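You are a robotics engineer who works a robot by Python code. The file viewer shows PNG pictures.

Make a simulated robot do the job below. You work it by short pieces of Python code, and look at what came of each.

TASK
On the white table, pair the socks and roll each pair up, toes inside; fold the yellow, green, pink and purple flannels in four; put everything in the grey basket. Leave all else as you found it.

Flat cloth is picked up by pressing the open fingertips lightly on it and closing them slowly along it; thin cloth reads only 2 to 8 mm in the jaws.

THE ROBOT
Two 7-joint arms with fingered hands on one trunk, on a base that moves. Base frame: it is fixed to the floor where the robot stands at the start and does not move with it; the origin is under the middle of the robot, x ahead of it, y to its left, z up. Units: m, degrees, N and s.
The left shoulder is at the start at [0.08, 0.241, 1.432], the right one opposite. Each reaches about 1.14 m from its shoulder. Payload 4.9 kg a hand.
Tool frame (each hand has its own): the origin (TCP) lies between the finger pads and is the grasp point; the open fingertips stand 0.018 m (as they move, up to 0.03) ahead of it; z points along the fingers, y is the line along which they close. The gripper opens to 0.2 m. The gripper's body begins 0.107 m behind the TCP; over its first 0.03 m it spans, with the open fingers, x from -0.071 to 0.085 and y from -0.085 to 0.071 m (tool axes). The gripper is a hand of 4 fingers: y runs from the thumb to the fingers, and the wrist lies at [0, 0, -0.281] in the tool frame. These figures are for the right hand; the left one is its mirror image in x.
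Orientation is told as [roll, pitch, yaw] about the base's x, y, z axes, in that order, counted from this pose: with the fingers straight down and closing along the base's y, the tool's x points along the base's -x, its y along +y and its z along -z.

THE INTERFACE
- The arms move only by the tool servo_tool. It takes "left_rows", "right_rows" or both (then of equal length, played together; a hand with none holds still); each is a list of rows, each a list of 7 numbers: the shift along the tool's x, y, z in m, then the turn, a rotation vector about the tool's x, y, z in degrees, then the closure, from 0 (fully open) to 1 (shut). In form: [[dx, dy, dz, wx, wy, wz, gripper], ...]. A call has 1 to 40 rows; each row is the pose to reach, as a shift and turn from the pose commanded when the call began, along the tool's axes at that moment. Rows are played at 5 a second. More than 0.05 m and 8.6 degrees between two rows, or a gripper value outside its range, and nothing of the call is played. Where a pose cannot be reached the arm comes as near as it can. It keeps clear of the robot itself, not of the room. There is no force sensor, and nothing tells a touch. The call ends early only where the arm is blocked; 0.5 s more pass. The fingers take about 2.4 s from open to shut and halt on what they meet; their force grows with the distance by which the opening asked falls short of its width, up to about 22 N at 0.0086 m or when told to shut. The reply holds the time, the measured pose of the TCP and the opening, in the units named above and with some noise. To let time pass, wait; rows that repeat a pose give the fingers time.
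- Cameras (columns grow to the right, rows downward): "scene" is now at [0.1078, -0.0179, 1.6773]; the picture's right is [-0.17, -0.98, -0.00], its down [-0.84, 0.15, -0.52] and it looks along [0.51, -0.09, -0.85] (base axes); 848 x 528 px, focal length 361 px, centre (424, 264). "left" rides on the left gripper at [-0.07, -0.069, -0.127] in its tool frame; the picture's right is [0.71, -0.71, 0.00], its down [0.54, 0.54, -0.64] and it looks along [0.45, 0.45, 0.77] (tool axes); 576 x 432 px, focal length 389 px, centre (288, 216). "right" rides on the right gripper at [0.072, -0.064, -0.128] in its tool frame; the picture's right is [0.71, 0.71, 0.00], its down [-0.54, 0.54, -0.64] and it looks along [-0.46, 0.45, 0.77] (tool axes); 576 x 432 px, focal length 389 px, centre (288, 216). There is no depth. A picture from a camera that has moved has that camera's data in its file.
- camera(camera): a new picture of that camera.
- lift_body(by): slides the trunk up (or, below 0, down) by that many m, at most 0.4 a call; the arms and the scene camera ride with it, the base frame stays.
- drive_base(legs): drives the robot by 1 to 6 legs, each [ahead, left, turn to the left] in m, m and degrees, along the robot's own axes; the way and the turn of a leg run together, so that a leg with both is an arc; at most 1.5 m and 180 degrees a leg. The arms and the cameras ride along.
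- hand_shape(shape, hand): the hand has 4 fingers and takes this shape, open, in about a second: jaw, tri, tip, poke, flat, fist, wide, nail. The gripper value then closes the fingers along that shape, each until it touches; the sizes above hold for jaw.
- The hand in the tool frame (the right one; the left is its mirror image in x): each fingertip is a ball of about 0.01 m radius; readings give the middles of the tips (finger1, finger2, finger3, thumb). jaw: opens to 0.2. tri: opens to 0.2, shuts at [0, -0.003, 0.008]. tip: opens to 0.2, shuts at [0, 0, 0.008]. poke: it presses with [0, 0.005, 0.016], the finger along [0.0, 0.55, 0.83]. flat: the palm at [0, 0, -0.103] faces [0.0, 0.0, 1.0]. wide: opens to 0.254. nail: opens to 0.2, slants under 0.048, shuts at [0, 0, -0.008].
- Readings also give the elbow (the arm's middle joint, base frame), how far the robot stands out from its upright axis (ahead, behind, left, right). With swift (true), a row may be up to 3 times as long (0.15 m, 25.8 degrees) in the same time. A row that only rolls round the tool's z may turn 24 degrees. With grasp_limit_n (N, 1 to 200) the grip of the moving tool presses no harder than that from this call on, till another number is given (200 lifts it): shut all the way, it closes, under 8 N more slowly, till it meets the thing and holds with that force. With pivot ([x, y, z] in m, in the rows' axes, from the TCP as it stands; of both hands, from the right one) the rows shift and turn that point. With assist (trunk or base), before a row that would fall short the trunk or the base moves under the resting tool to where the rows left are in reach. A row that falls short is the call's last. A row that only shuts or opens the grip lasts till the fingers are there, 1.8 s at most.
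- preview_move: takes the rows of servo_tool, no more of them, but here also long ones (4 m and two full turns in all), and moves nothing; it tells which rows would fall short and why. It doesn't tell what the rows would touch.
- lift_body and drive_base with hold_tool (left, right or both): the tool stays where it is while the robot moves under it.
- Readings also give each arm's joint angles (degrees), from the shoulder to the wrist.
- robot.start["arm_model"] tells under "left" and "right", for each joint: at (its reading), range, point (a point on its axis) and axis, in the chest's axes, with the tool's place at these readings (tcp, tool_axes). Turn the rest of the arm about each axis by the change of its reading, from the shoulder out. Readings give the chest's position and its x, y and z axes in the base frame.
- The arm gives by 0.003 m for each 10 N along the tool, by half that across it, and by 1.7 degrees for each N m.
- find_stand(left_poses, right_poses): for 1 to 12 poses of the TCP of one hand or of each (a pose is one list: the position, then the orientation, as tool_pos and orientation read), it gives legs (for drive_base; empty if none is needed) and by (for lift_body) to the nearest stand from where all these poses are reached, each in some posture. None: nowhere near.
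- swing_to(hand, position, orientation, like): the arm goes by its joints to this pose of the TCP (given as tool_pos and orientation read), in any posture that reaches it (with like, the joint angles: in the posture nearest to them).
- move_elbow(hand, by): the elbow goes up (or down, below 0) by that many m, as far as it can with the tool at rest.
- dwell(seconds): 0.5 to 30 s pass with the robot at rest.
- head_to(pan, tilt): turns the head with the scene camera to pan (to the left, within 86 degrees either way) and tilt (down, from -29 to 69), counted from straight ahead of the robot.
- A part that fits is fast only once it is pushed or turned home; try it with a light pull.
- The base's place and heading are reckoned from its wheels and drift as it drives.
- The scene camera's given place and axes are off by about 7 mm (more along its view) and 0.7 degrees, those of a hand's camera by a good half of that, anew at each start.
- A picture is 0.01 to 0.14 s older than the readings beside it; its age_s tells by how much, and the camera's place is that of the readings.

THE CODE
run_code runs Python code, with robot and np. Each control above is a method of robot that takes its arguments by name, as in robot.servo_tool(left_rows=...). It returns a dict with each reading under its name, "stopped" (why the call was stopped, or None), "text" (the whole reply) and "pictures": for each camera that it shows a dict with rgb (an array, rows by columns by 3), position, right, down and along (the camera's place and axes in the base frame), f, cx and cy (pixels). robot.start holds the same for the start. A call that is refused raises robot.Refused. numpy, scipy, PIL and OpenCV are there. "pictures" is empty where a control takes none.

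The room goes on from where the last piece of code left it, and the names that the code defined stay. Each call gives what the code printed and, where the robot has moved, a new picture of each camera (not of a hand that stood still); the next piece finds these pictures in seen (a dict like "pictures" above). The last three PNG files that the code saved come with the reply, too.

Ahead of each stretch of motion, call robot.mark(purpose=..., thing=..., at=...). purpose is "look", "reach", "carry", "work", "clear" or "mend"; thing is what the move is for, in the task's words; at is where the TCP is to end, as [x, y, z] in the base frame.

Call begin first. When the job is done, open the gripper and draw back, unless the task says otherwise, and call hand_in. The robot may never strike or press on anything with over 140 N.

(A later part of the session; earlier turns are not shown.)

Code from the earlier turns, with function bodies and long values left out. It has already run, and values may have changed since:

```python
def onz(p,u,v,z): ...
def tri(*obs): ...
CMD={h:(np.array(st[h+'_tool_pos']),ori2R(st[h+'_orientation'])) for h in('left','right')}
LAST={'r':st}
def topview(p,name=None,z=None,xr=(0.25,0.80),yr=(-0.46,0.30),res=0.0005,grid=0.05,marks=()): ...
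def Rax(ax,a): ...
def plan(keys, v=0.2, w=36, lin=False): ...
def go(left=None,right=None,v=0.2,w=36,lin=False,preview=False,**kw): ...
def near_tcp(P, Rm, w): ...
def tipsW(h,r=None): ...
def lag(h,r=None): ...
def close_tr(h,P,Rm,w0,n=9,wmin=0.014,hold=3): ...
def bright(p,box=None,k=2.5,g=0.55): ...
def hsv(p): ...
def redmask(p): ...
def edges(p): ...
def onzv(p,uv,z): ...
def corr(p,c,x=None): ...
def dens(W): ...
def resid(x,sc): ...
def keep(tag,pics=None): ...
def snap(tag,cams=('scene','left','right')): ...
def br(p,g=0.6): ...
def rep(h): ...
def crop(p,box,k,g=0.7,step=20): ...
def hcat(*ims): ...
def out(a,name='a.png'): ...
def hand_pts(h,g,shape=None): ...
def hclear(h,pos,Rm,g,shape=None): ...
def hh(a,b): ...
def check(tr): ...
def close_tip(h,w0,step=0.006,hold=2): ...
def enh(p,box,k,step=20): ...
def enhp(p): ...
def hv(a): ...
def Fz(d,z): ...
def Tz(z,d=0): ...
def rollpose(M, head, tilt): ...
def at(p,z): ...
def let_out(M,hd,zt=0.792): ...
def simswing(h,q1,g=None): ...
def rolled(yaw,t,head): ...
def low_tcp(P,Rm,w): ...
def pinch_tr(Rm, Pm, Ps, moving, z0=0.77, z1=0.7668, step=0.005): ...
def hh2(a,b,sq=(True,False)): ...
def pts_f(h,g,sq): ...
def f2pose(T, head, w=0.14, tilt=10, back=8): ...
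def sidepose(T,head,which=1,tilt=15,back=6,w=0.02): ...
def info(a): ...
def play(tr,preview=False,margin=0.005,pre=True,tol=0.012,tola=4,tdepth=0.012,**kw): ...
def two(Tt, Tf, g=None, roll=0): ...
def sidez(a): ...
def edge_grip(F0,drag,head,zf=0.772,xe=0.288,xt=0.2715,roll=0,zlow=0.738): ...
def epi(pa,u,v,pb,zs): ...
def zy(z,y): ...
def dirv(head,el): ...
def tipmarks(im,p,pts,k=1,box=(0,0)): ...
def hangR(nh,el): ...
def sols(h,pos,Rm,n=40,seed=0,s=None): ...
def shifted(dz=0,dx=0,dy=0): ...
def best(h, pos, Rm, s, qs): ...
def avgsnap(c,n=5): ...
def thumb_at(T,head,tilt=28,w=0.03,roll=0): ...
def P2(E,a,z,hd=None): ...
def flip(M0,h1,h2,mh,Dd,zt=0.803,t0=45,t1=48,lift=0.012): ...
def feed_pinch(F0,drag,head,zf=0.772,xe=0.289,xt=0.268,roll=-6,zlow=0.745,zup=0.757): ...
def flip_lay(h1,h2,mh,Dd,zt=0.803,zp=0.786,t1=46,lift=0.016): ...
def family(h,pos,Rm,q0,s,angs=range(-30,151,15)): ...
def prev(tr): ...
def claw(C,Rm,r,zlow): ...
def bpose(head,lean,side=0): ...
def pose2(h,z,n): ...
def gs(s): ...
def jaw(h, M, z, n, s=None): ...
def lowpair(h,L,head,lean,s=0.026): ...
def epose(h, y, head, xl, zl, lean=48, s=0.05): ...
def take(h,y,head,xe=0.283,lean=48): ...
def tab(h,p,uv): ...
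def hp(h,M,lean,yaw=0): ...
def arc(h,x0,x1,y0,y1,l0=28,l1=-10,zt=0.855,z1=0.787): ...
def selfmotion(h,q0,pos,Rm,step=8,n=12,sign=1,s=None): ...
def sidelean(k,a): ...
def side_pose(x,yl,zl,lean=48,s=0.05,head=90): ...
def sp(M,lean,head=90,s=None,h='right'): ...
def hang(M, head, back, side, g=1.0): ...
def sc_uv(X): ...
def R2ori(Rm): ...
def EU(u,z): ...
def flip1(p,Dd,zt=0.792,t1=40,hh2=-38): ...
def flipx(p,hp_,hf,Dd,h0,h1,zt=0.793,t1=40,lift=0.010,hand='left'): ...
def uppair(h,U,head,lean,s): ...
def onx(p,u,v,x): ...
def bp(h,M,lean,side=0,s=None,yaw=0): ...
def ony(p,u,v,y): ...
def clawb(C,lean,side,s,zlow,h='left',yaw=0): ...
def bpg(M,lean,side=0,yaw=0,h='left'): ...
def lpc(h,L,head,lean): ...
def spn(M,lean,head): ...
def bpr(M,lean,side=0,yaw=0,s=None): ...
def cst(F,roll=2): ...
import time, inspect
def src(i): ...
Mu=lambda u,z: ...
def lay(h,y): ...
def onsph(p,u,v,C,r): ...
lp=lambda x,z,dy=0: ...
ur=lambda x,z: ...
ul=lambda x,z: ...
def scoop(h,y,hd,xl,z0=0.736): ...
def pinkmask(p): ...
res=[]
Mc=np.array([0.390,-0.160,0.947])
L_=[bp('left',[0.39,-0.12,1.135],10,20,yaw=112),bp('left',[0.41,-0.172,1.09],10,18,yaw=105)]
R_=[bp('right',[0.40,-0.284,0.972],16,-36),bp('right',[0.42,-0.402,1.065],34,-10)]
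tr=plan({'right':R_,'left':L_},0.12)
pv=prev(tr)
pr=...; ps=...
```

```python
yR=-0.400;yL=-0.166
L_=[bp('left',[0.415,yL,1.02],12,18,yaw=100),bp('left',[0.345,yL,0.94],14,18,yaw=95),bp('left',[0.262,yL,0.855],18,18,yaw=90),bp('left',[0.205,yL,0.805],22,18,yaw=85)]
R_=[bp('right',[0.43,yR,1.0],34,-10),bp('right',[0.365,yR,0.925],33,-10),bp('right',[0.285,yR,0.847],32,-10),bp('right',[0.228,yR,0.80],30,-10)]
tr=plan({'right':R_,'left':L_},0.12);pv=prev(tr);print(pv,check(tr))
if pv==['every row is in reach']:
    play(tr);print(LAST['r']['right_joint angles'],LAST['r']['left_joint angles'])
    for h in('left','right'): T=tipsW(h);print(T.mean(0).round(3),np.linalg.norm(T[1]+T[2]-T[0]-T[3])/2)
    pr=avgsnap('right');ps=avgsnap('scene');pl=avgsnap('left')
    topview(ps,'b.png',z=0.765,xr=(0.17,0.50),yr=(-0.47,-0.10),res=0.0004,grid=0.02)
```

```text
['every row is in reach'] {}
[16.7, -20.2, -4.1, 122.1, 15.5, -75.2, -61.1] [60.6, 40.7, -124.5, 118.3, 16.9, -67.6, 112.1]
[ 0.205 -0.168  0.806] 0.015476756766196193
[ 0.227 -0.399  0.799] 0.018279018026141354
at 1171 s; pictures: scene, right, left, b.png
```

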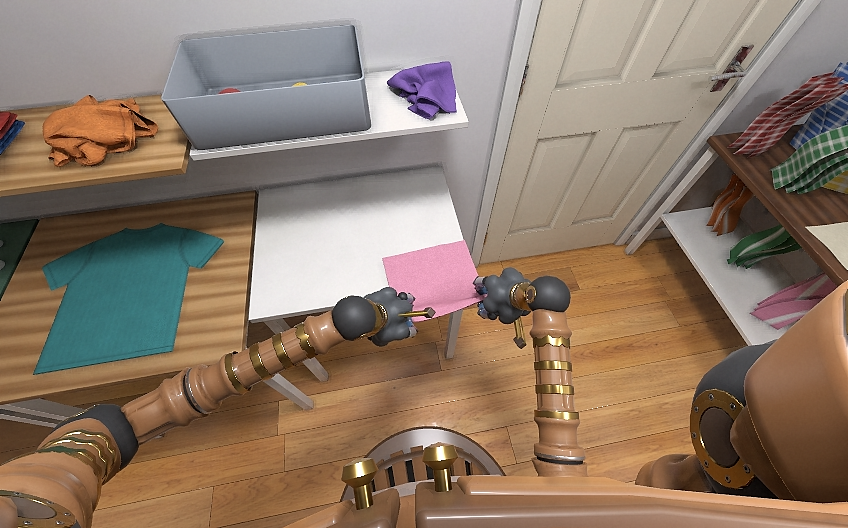

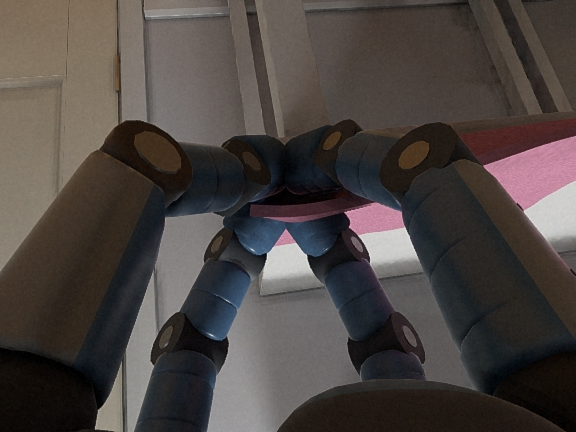

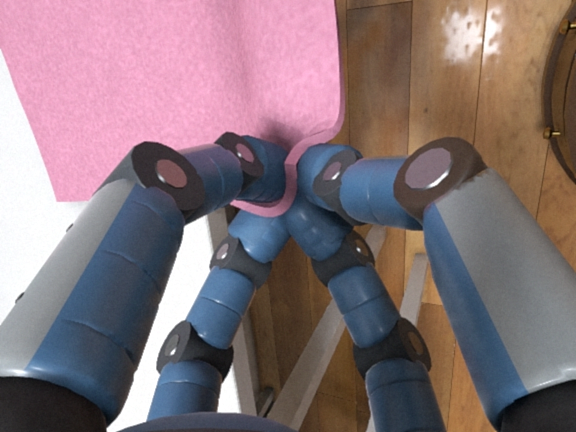

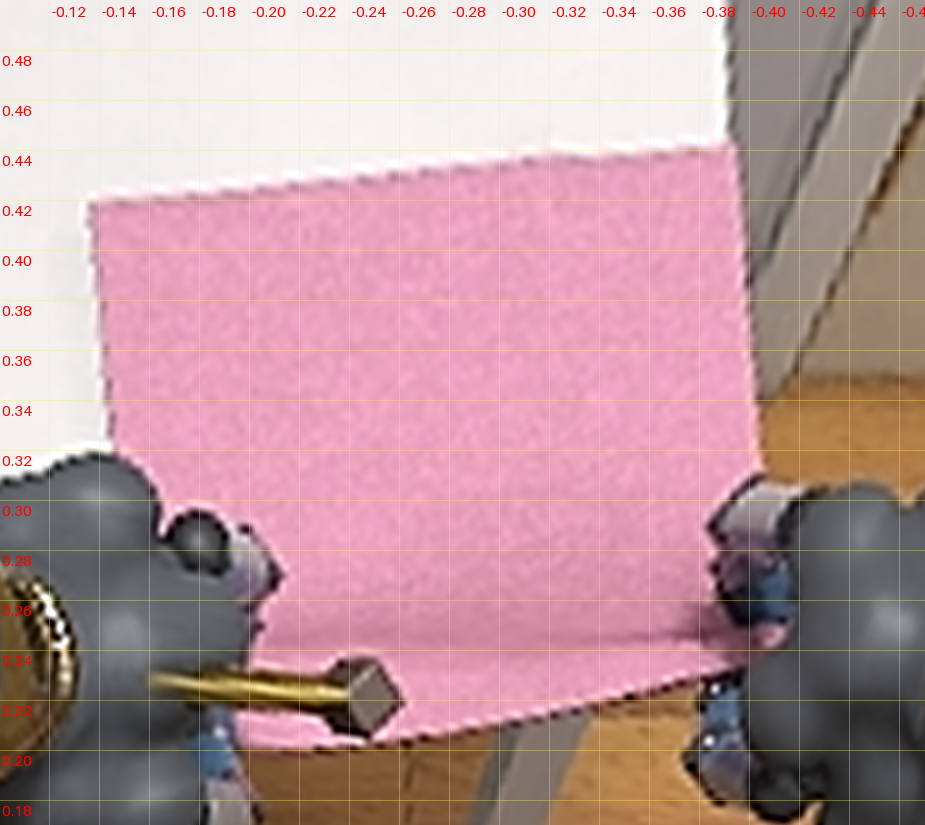

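```python
L_=[bp('left',[0.196,-0.170,0.803],22,18,yaw=85)];R_=[bp('right',[0.195,-0.403,0.797],28,-10)]
go(left=L_,right=R_,v=0.06)
ps=avgsnap('scene');topview(ps,'a.png',z=0.765,xr=(0.17,0.50),yr=(-0.47,-0.10),res=0.0004,grid=0.02)
def arcb(h,x0,x1,y0,y1,l0,l1,s0,s1,yaw=0,zt=0.857,z1=0.787):
    return [bp(h,[x0+(x1-x0)*a,y0+(y1-y0)*a,z],l0+(l1-l0)*b,s0+(s1-s0)*b,yaw=yaw) for a,z,b in((0.2,0.795+(zt-0.795)*0.75,0.3),(0.5,zt,0.6),(0.82,z1+(zt-z1)*0.65,0.9),(1,z1,1))]
Lf=arcb('left',0.196,0.372,-0.170,-0.170,22,-8,18,12,85);Rf=arcb('right',0.195,0.358,-0.403,-0.405,28,-10,-10,-8)
tr=plan({'left':Lf,'right':Rf},0.12);pv=prev(tr);print(pv,check(tr))
```

```text
['every row is in reach'] {('left', 'table'): (0.009, 'finger', 11), ('right', 'table'): (0.011, 'finger', 11)}
at 1172 s; pictures: scene, right, left, a.png
```

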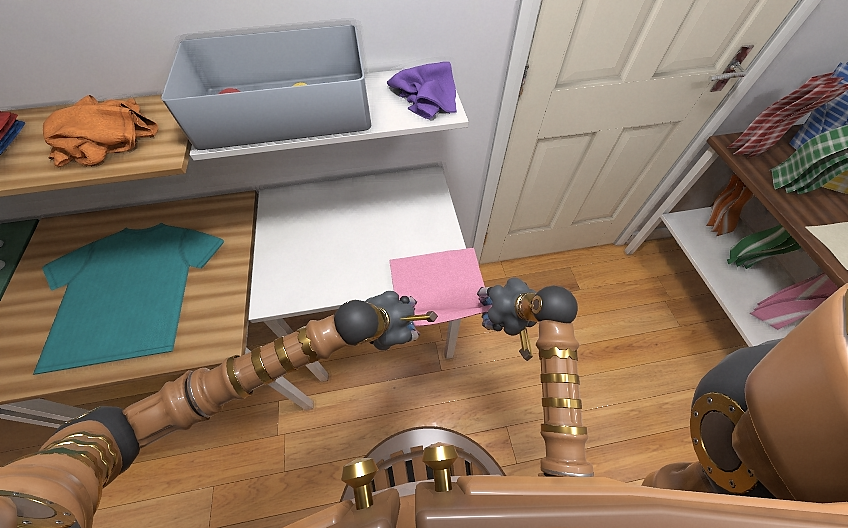

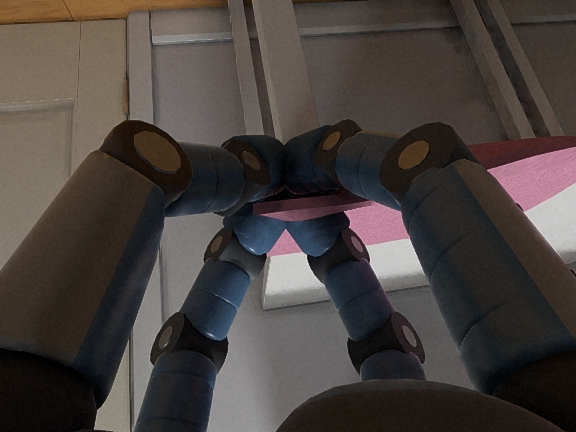

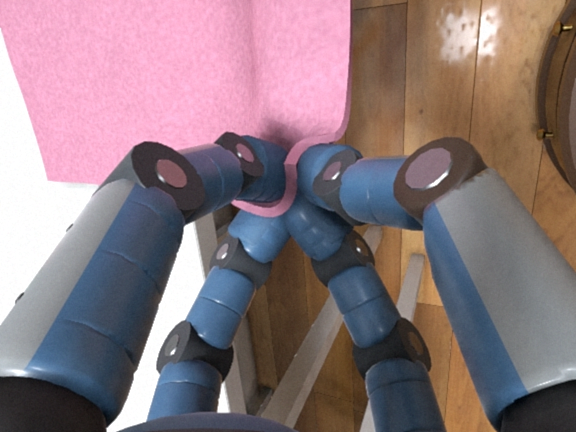

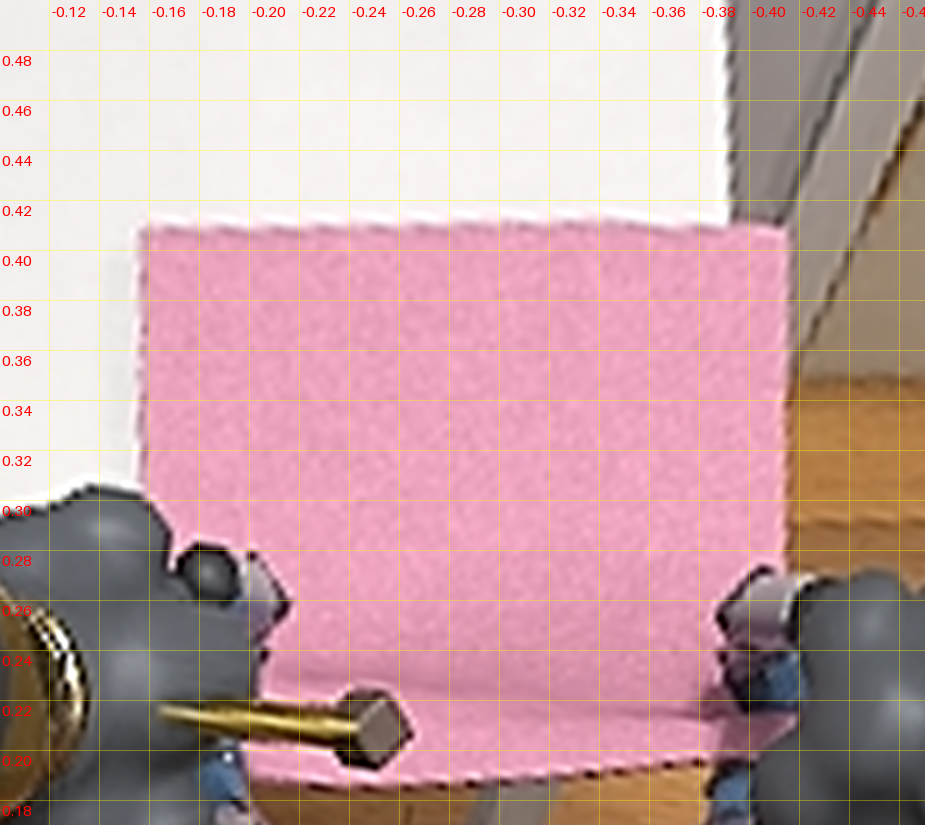

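```python
Lf=arcb('left',0.196,0.370,-0.170,-0.169,22,-8,18,12,85);Rf=arcb('right',0.195,0.357,-0.403,-0.405,28,-10,-10,-8)
robot.mark(purpose='work',thing='pink flannel',at=[0.357,-0.405,0.787])
tr=plan({'left':Lf,'right':Rf},0.12);pv=prev(tr);print(pv,check(tr))
if pv==['every row is in reach']:
    play(tr)
    for h in('left','right'): T=tipsW(h);print(T.mean(0).round(3),np.linalg.norm(T[1]+T[2]-T[0]-T[3])/2)
    pl=avgsnap('left');pr=avgsnap('right');ps=avgsnap('scene')
    topview(ps,'b.png',z=0.770,xr=(0.22,0.50),yr=(-0.47,-0.10),res=0.0004,grid=0.02)
```

```text
['every row is in reach'] {('left', 'table'): (0.009, 'finger', 11), ('right', 'table'): (0.011, 'finger', 11)}
near: {('left', 'table'): (0.009, 'finger', 11), ('right', 'table'): (0.011, 'finger', 11)}
[ 0.371 -0.173  0.789] 0.015476756766196233
[ 0.357 -0.405  0.787] 0.018477351000616905
at 1175 s; pictures: scene, right, left, b.png
```

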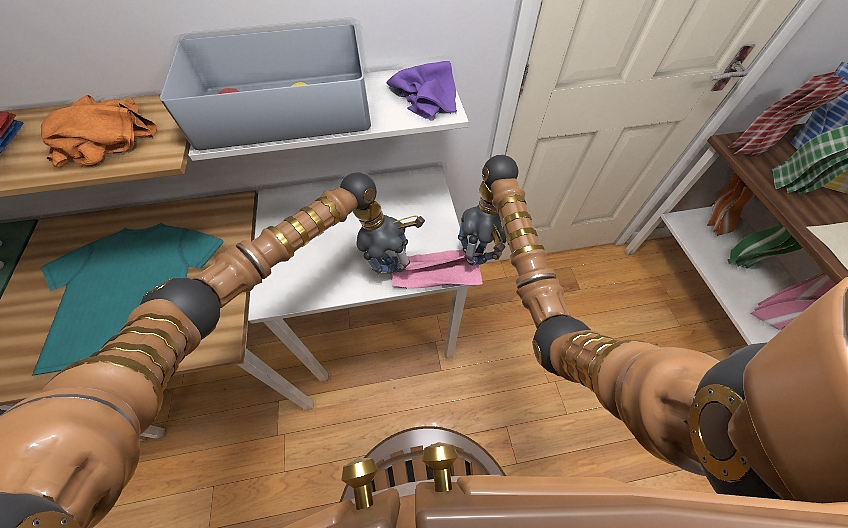

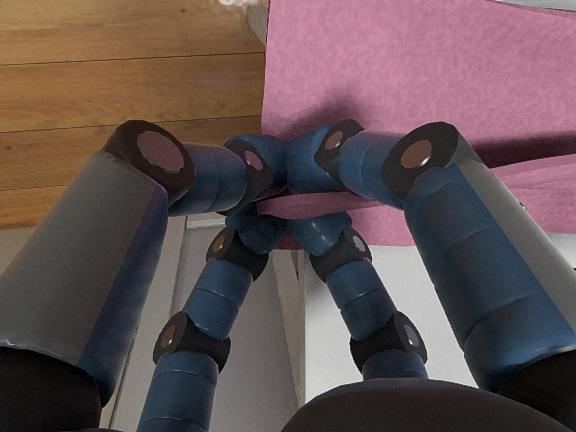

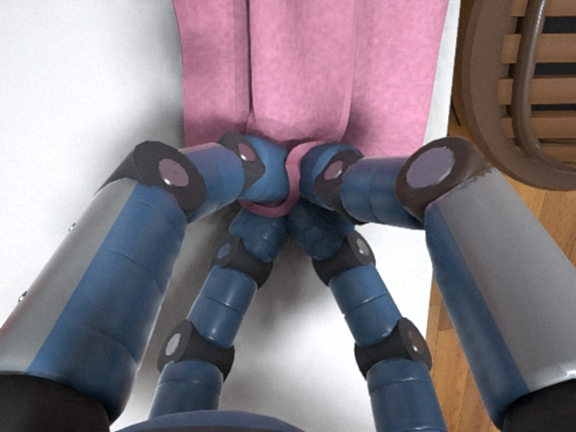

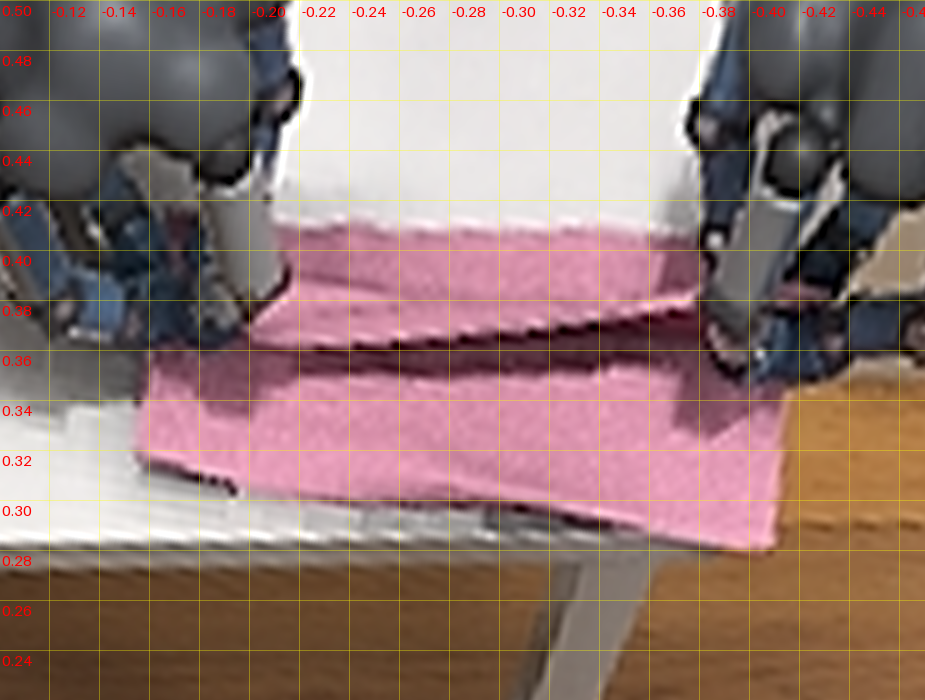

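```python
for uv,z in[((186,140),0.766),((176,10),0.766),((424,148),0.772),((447,5),0.772),((250,120),0.785),((250,10),0.785),((350,120),0.795),((355,10),0.795)]: print(uv,onz(pl,*uv,z).round(3))
print(tipsW('left').round(3))
out(crop(pl,(140,0,480,260),3.4,0.8,20),'a.png')
```

```text
(186, 140) [ 0.412 -0.193  0.766]
(176, 10) [ 0.406 -0.243  0.766]
(424, 148) [ 0.304 -0.177  0.772]
(447, 5) [ 0.299 -0.236  0.772]
(250, 120) [ 0.383 -0.203  0.785]
(250, 10) [ 0.378 -0.241  0.785]
(350, 120) [ 0.345 -0.201  0.795]
(355, 10) [ 0.343 -0.238  0.795]
[[ 0.38  -0.181  0.788]
 [ 0.378 -0.163  0.786]
 [ 0.367 -0.167  0.792]
 [ 0.361 -0.179  0.79 ]]
at 1175 s; pictures: a.png
```

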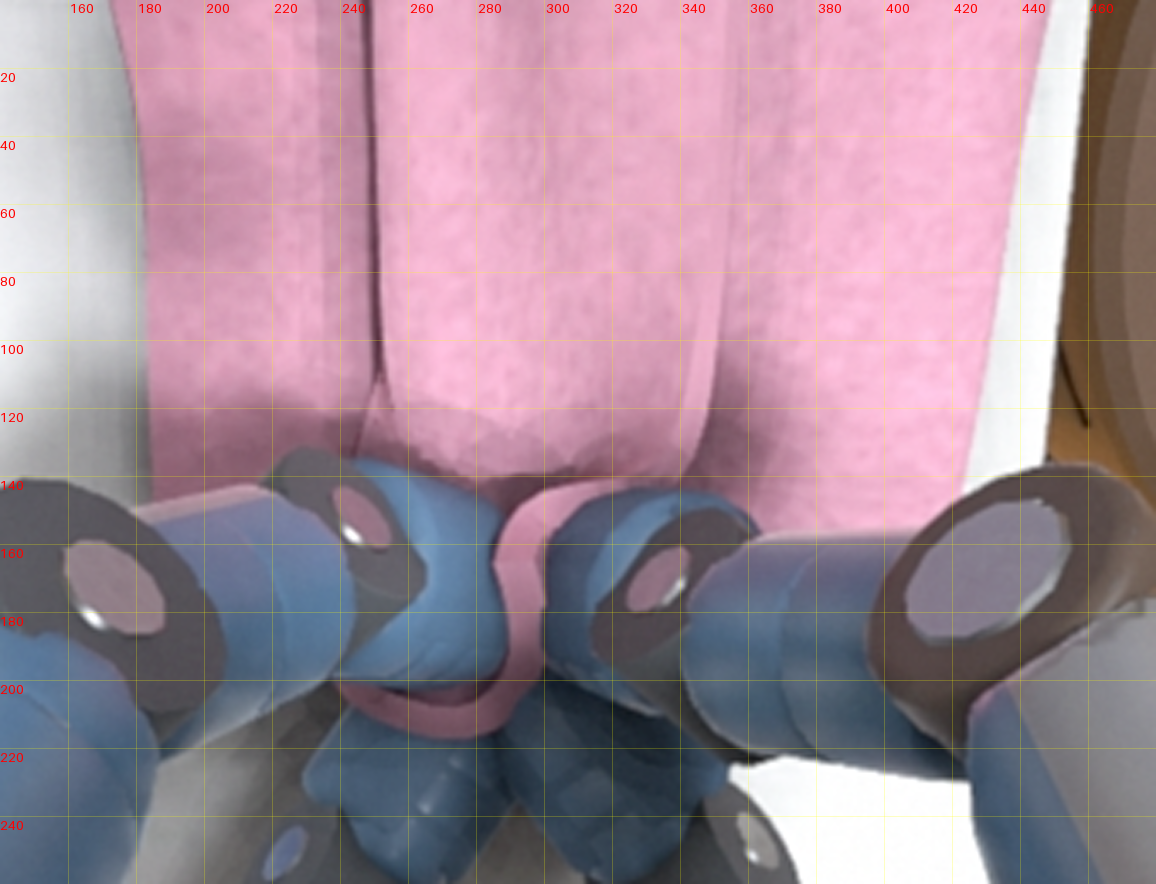

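```python
ok=False
for yw in(170,160,150,140):
    Lb=[bp('left',[0.33,-0.171,0.825],0,14,yaw=100),bp('left',[0.265,-0.172,0.828],8,15,yaw=120),bp('left',[0.215,-0.172,0.80],12,16,yaw=yw-20)]
    Rb=[bp('right',[0.325,-0.404,0.828],2,-8),bp('right',[0.265,-0.403,0.835],14,-9),bp('right',[0.215,-0.403,0.805],24,-10)]
    Lf=[bp('left',[0.245,-0.172,0.828],6,15,yaw=yw-10),bp('left',[0.29,-0.171,0.838],-4,14,yaw=yw),bp('left',[0.333,-0.170,0.822],-14,13,yaw=yw),bp('left',[0.356,-0.169,0.789],-20,12,yaw=yw)]
    Rf=[bp('right',[0.24,-0.403,0.838],16,-9),bp('right',[0.285,-0.404,0.85],5,-9),bp('right',[0.33,-0.405,0.83],-6,-8),bp('right',[0.355,-0.407,0.787],-10,-8)]
    tr=plan({'left':Lb+Lf,'right':Rb+Rf},0.1,w=40);pv=prev(tr);print(yw,pv,check(tr))
    if pv==['every row is in reach']: ok=True;break
if ok:
    robot.mark(purpose='mend',thing='pink flannel',at=[0.356,-0.169,0.789])
    play(tr)
    for h in('left','right'): T=tipsW(h);print(T.mean(0).round(3),np.linalg.norm(T[1]+T[2]-T[0]-T[3])/2)
    pl=avgsnap('left');pr=avgsnap('right');ps=avgsnap('scene')
    topview(ps,'b.png',z=0.770,xr=(0.22,0.50),yr=(-0.47,-0.10),res=0.0004,grid=0.02)
```

```text
170 ['every row is in reach'] {('left', 'table'): (0.01, 'finger', 22), ('right', 'table'): (0.011, 'finger', 22)}
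near: {('left', 'table'): (0.01, 'finger', 22), ('right', 'table'): (0.011, 'finger', 22)}
[ 0.356 -0.171  0.789] 0.01604259953997486
[ 0.355 -0.404  0.787] 0.018642759988799947
at 1180 s; pictures: scene, left, b.png
```

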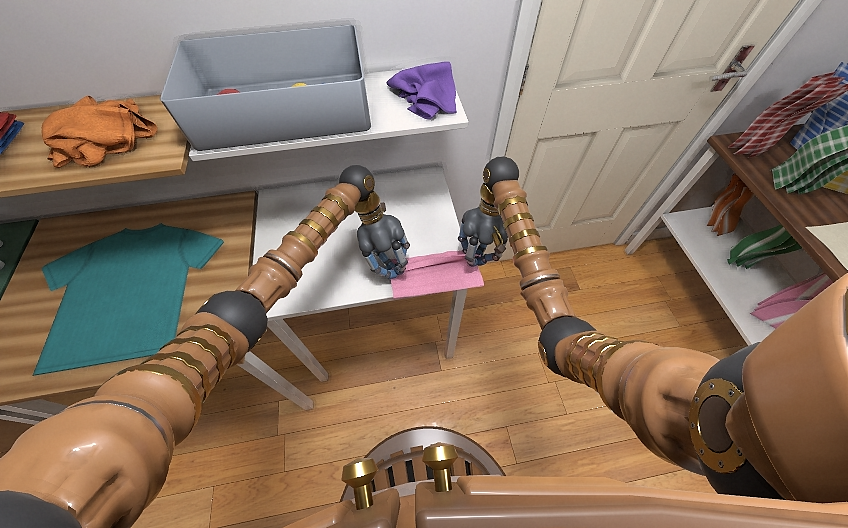

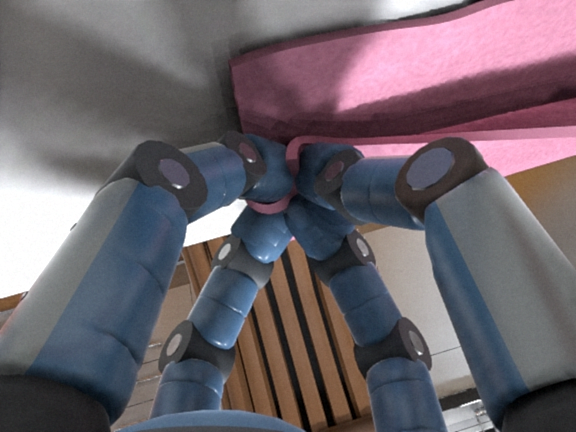

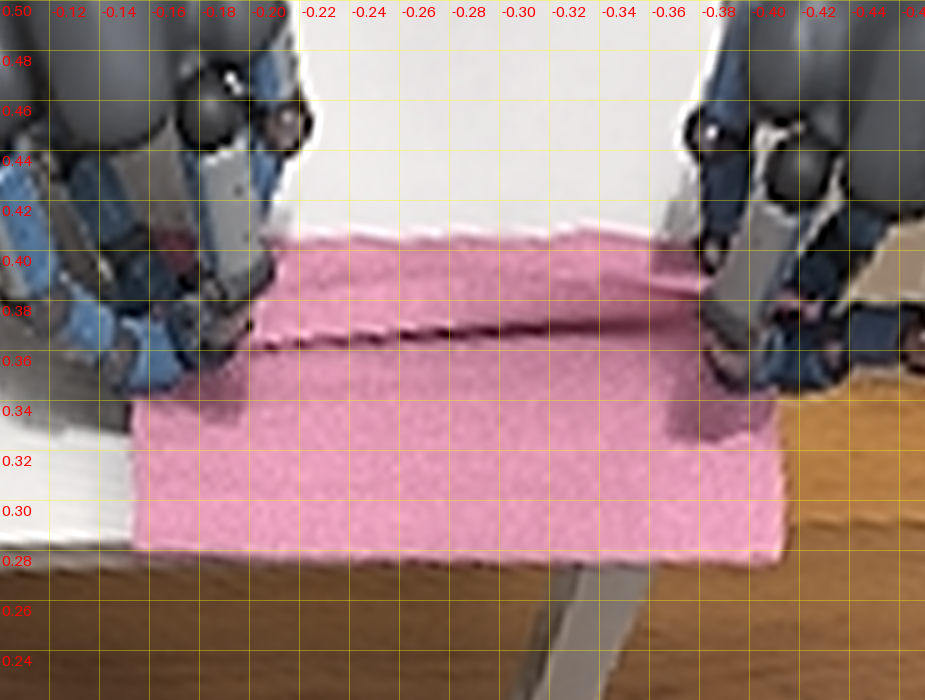

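```python
K={}
for h,dx,dy in(('left',0.002,0.002),('right',0.007,-0.002)):
    P,Rm=CMD[h];P=P+[dx,dy,0]
    K[h]=[(P,Rm,1.0,0.3),(P+[0.014,0,0.008],Rm,gs(0.058),0.8),(P+[0.024,0,0.06],Rm,gs(0.062),0.6)]
K['right']+=[lowpair('right',[0.355,-0.46,0.84],50,20,0.055),side_pose(0.342,-0.478,0.765,42),side_pose(0.342,-0.455,0.740)]
K['left']+=[bp('left',[0.36,-0.10,0.89],-4,10,s=0.06,yaw=120),bp('left',[0.34,-0.02,0.92],10,6,s=0.06,yaw=70),bp('left',[0.32,0.05,0.92],18,4,s=0.06,yaw=25)]
robot.mark(purpose='reach',thing='pink flannel',at=[0.342,-0.44,0.755])
tr=plan(K,0.2,w=42);pv=prev(tr);print(pv,check(tr))
if pv==['every row is in reach']:
    play(tr);print(LAST['r']['right_joint angles'])
    pr=avgsnap('right');ps=avgsnap('scene')
    topview(ps,'b.png',z=0.77,xr=(0.22,0.46),yr=(-0.47,-0.10),res=0.0004,grid=0.02)
    out(crop(pr,(60,60,520,340),2.5,0.55,40),'a.png')
```

```text
['every row is in reach'] {('left', 'shelf'): (0.004, 'wrist', 8), ('left', 'table'): (0.005, 'finger', 4), ('left', 'bF'): (0.012, 'wrist', 8), ('right', 'table'): (0.011, 'finger', 2)}
near: {('left', 'shelf'): (0.004, 'wrist', 8), ('left', 'table'): (0.005, 'finger', 4), ('left', 'bF'): (0.012, 'wrist', 8), ('right', 'table'): (0.011, 'finger', 2)}
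Traceback (most recent call last):
  File "code414", line 11, in <module>
    play(tr);print(LAST['r']['right_joint angles'])
    ~~~~^^^^
  File "code123", line 14, in play
    if (k=='table' and d<-tdepth) or (k!='table' and d<margin): raise RuntimeError('too near, not played')
                                                                ^^^^^^^^^^^^^^^^^^^^^^^^^^^^^^^^^^^^^^^^^^
RuntimeError: too near, not played
at 1180 s; pictures: scene
```

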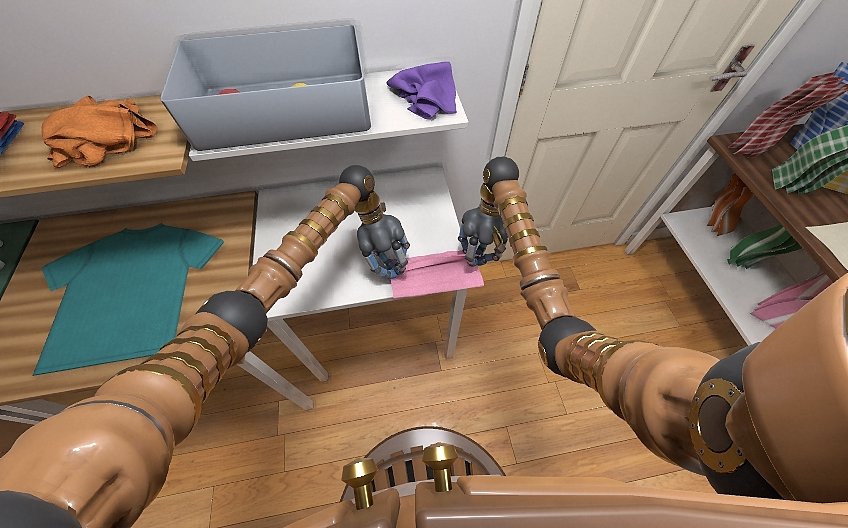

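```python
K['left'][1]=(*bp('left',[0.372,-0.168,0.796],-14,12,s=0.058,yaw=170),0.8)
K['left'][2]=(*bp('left',[0.384,-0.166,0.85],-2,12,s=0.062,yaw=165),0.6)
tr=plan(K,0.2,w=42);pv=prev(tr);print(pv,check(tr))
if pv==['every row is in reach']:
    play(tr);print(LAST['r']['right_joint angles'])
    pr=avgsnap('right');ps=avgsnap('scene')
    topview(ps,'b.png',z=0.77,xr=(0.22,0.46),yr=(-0.47,-0.10),res=0.0004,grid=0.02)
    out(crop(pr,(60,60,520,340),2.5,0.55,40),'a.png')
```

```text
['every row is in reach'] {('left', 'table'): (0.006, 'finger', 3), ('right', 'table'): (0.011, 'finger', 2)}
near: {('left', 'table'): (0.006, 'finger', 3), ('right', 'table'): (0.011, 'finger', 2)}
[42.5, 22.2, -26.6, 64.8, 55.4, -100.0, -151.7]
at 1186 s; pictures: scene, right, left, b.png, a.png
```

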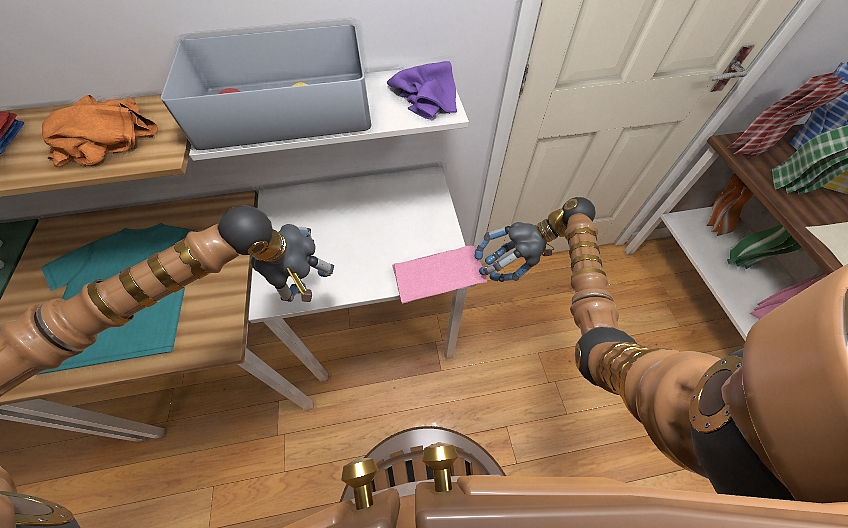

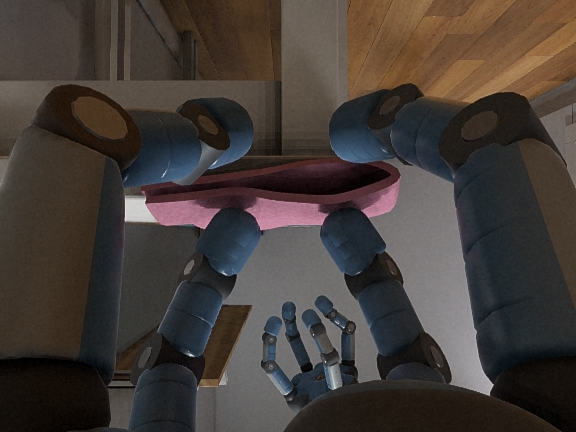

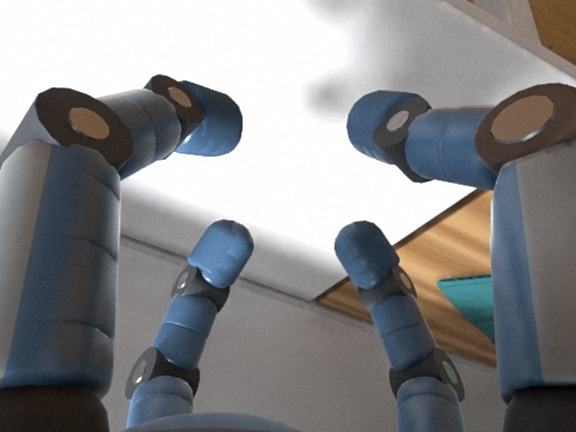

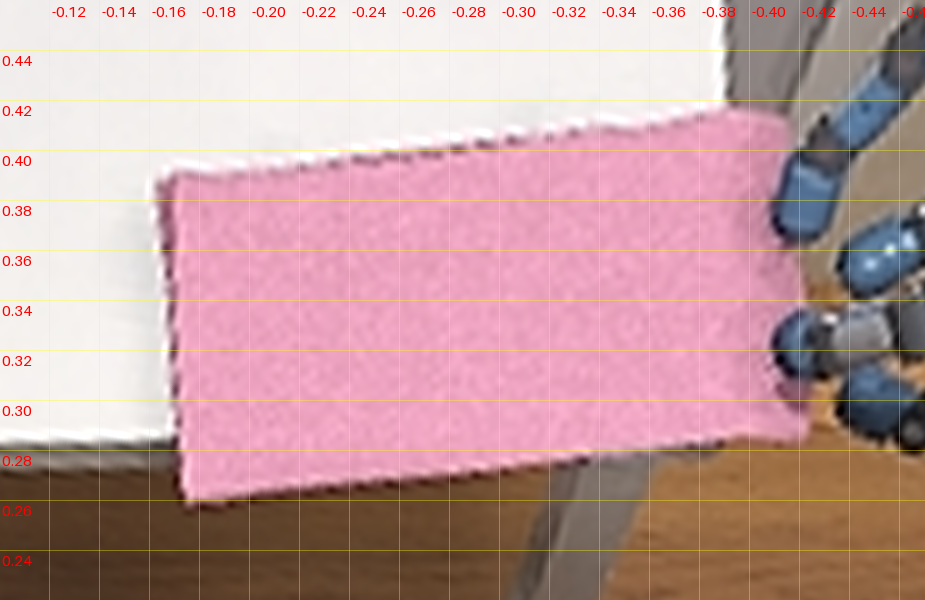

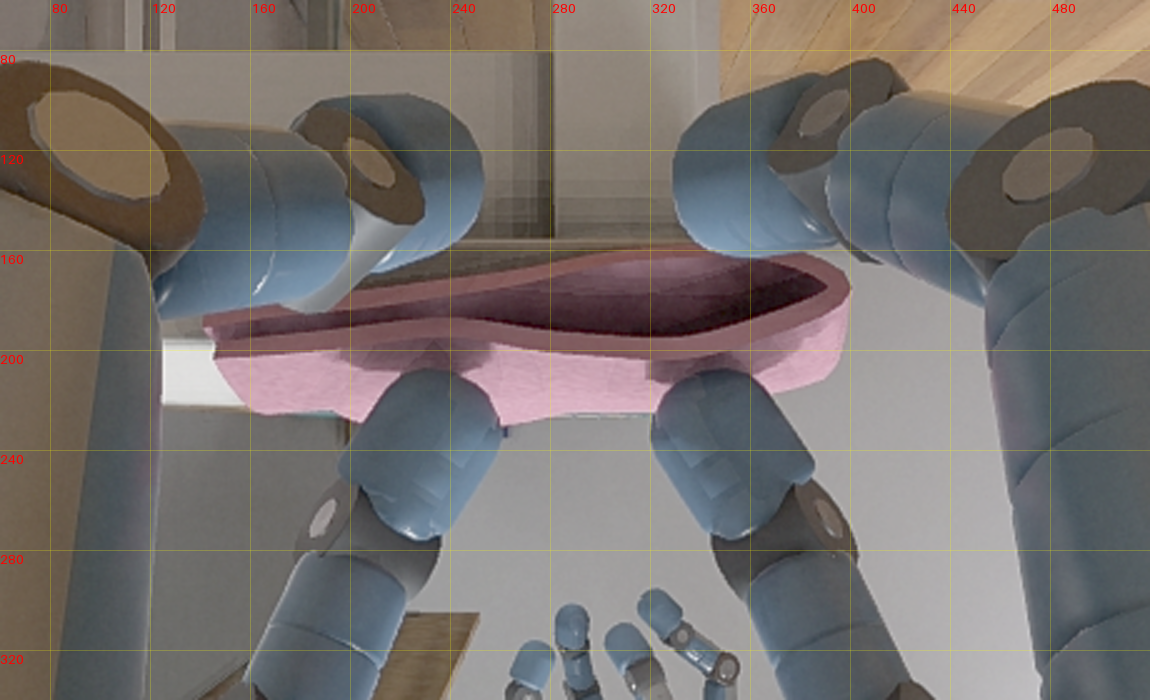

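```python
ye=-0.391;xs=0.352;hd=94
R_=[(*side_pose(xs,-0.452,0.732,50,0.076,hd),0.5),(*side_pose(xs,-0.410,0.732,50,0.077,hd),0.6),(*side_pose(xs,-0.4085,0.746,50,0.054,hd),0.5),(*side_pose(xs,ye-0.0165,0.7565,48,0.032,hd),0.5),(*side_pose(xs,ye-0.015,0.7585,48,0.026,hd)[:2],1.0,0.6),(None,None,1.0,0.3)]
robot.mark(purpose='work',thing='pink flannel',at=[0.33,-0.21,0.795])
tr=plan({'right':R_},0.1);pv=prev(tr);print(pv,check(tr))
ks=[sp([xs,-0.398,0.784],42,hd),sp([xs-0.003,-0.368,0.838],25,hd),sp([xs-0.011,-0.297,0.862],5,96),sp([xs-0.018,-0.238,0.838],-14,97),sp([xs-0.022,-0.210,0.796],-22,98)]
print(prev(plan({'right':R_+ks},0.12)))
if pv==['every row is in reach']:
    play(tr,grasp_limit_n=8);T=tipsW('right');dd=np.linalg.norm(T[1]+T[2]-T[0]-T[3])/2;print(T.round(3),dd)
    pr=avgsnap('right');ps=avgsnap('scene');out(crop(pr,(160,120,440,260),4,0.5,40),'a.png')
    topview(ps,'b.png',z=0.77,xr=(0.22,0.46),yr=(-0.47,-0.10),res=0.0004,grid=0.02)
```

```text
['every row is in reach'] {('right', 'table'): (-0.007, 'finger', 14)}
['every row is in reach']
near: {('right', 'table'): (-0.007, 'finger', 14)}
[[ 0.337 -0.407  0.757]
 [ 0.337 -0.388  0.779]
 [ 0.365 -0.385  0.78 ]
 [ 0.369 -0.406  0.754]] 0.030925515355447117
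at 1190 s; pictures: scene, right, a.png, b.png
```

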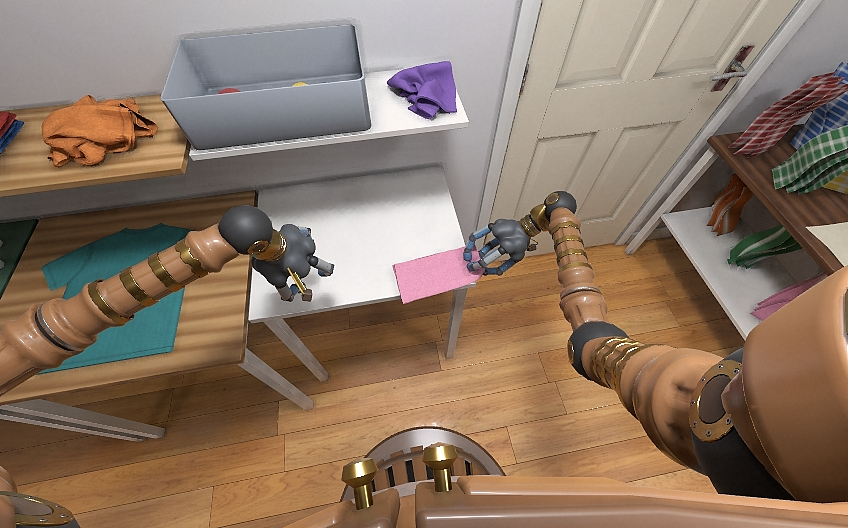

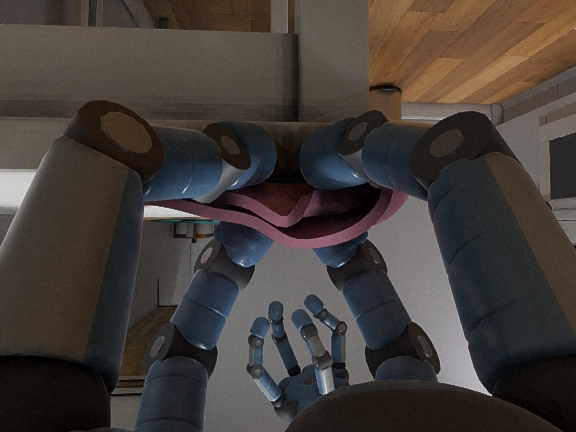

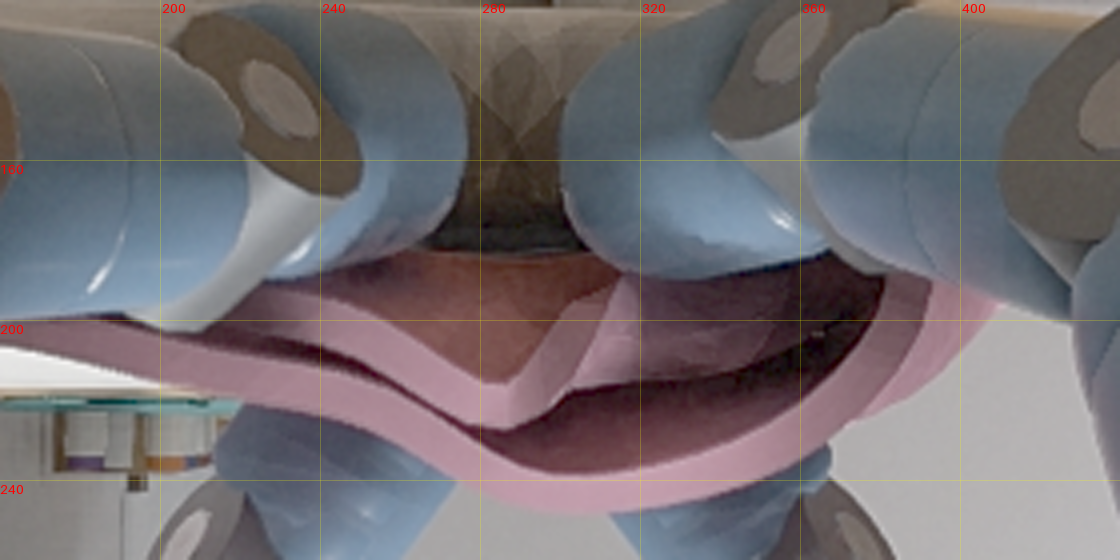

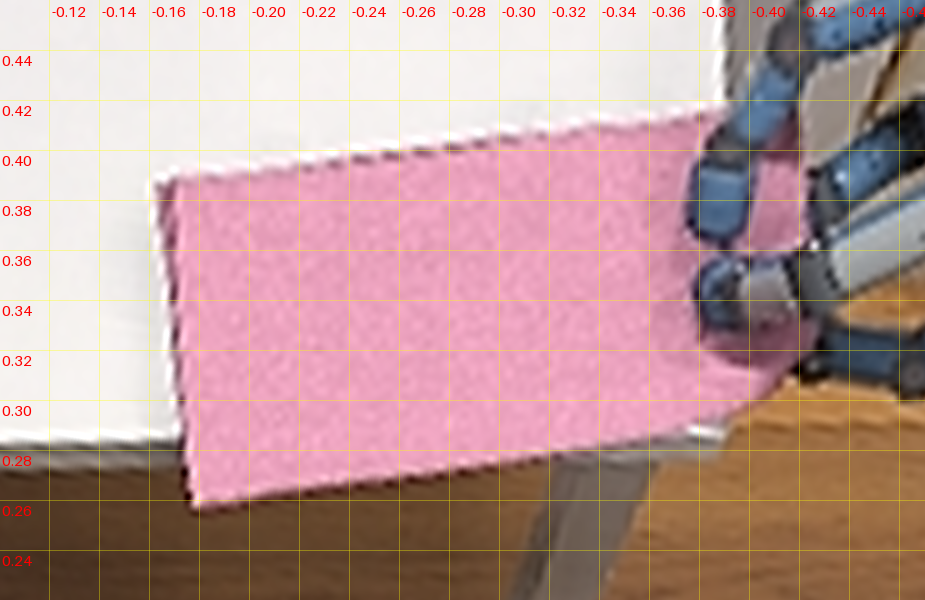

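```python
ks=[(*sp([xs,-0.398,0.780],44,hd),0.7),sp([xs-0.003,-0.370,0.832],25,hd),sp([xs-0.011,-0.300,0.853],5,96),sp([xs-0.018,-0.243,0.832],-14,97),sp([xs-0.022,-0.218,0.796],-22,98)]
tr=plan({'right':ks},v=0.11);pv=prev(tr);print(pv,check(tr))
if pv==['every row is in reach']:
    play(tr);T=tipsW('right');dd=np.linalg.norm(T[1]+T[2]-T[0]-T[3])/2;print(T.round(3),dd)
    pr=avgsnap('right');ps=avgsnap('scene')
    topview(ps,'b.png',z=0.775,xr=(0.22,0.46),yr=(-0.40,-0.06),res=0.0004,grid=0.02)
    topview(pr,'a.png',z=0.77,xr=(0.22,0.46),yr=(-0.34,-0.10),res=0.0004,grid=0.02)
```

```text
['every row is in reach'] {('right', 'table'): (-0.006, 'finger', 0)}
near: {('right', 'table'): (-0.006, 'finger', 0)}
[[ 0.323 -0.231  0.8  ]
 [ 0.321 -0.207  0.793]
 [ 0.337 -0.204  0.792]
 [ 0.344 -0.226  0.799]] 0.02471871760427716
at 1194 s; pictures: scene, right, b.png, a.png
```

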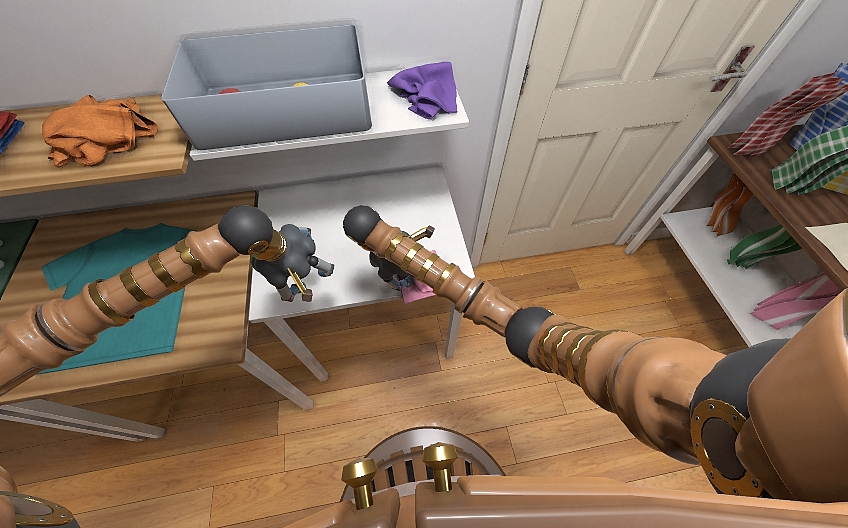

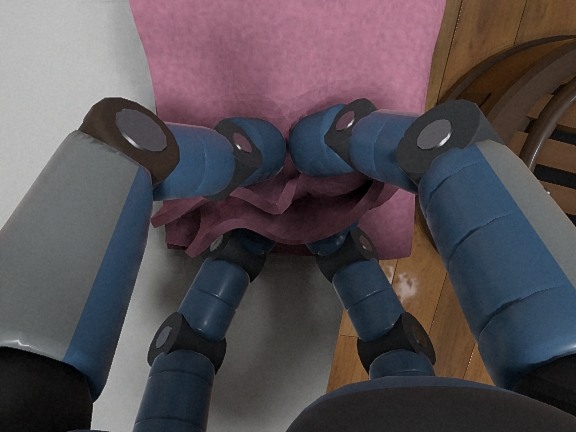

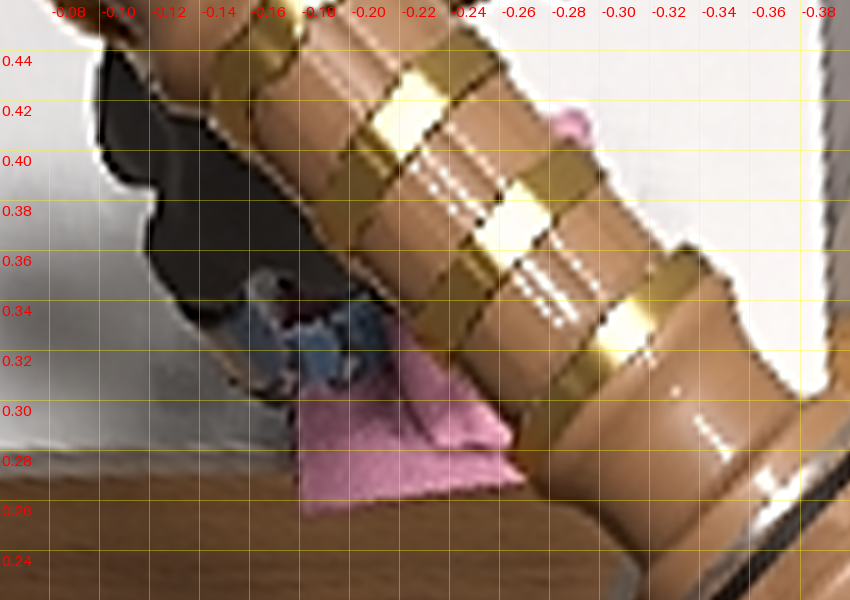

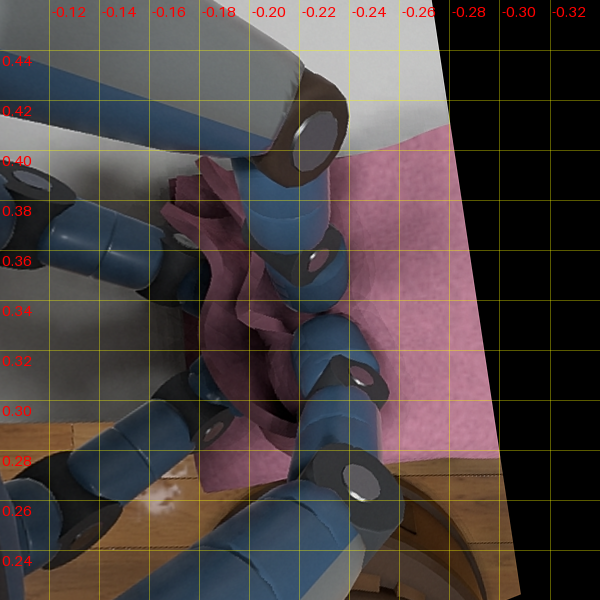

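```python
P,Rm=CMD['right'];P=P+[-0.004,0.006,0]
R_=[(P,Rm,1.0,0.3),(P+[0,0.004,0.004],Rm,gs(0.032),0.5),(P+[-0.003,0.028,0.014],Rm,gs(0.07),0.8),(P+[-0.003,0.03,0.075],sp([0,0,0],-8,96)[1],gs(0.07),0.6),(P+[0.02,-0.10,0.15],sp([0,0,0],15,65)[1],gs(0.06),0.6),lowpair('right',[0.40,-0.40,1.0],30,30,0.05)]
tr=plan({'right':R_},v=0.2);pv=prev(tr);print(pv,check(tr))
if pv==['every row is in reach']:
    play(tr,grasp_limit_n=200);print(LAST['r']['right_joint angles'])
    pr=avgsnap('right');ps=avgsnap('scene');pl=avgsnap('left')
    topview(ps,'b.png',z=0.778,xr=(0.22,0.46),yr=(-0.36,-0.08),res=0.0003,grid=0.02)
```

```text
['every row is in reach'] {('right', 'table'): (0.017, 'finger', 2)}
near: {('right', 'table'): (0.017, 'finger', 2)}
[31.8, 18.7, -28.0, 115.6, 25.5, -103.9, -65.6]
at 1200 s; pictures: scene, right, b.png
```

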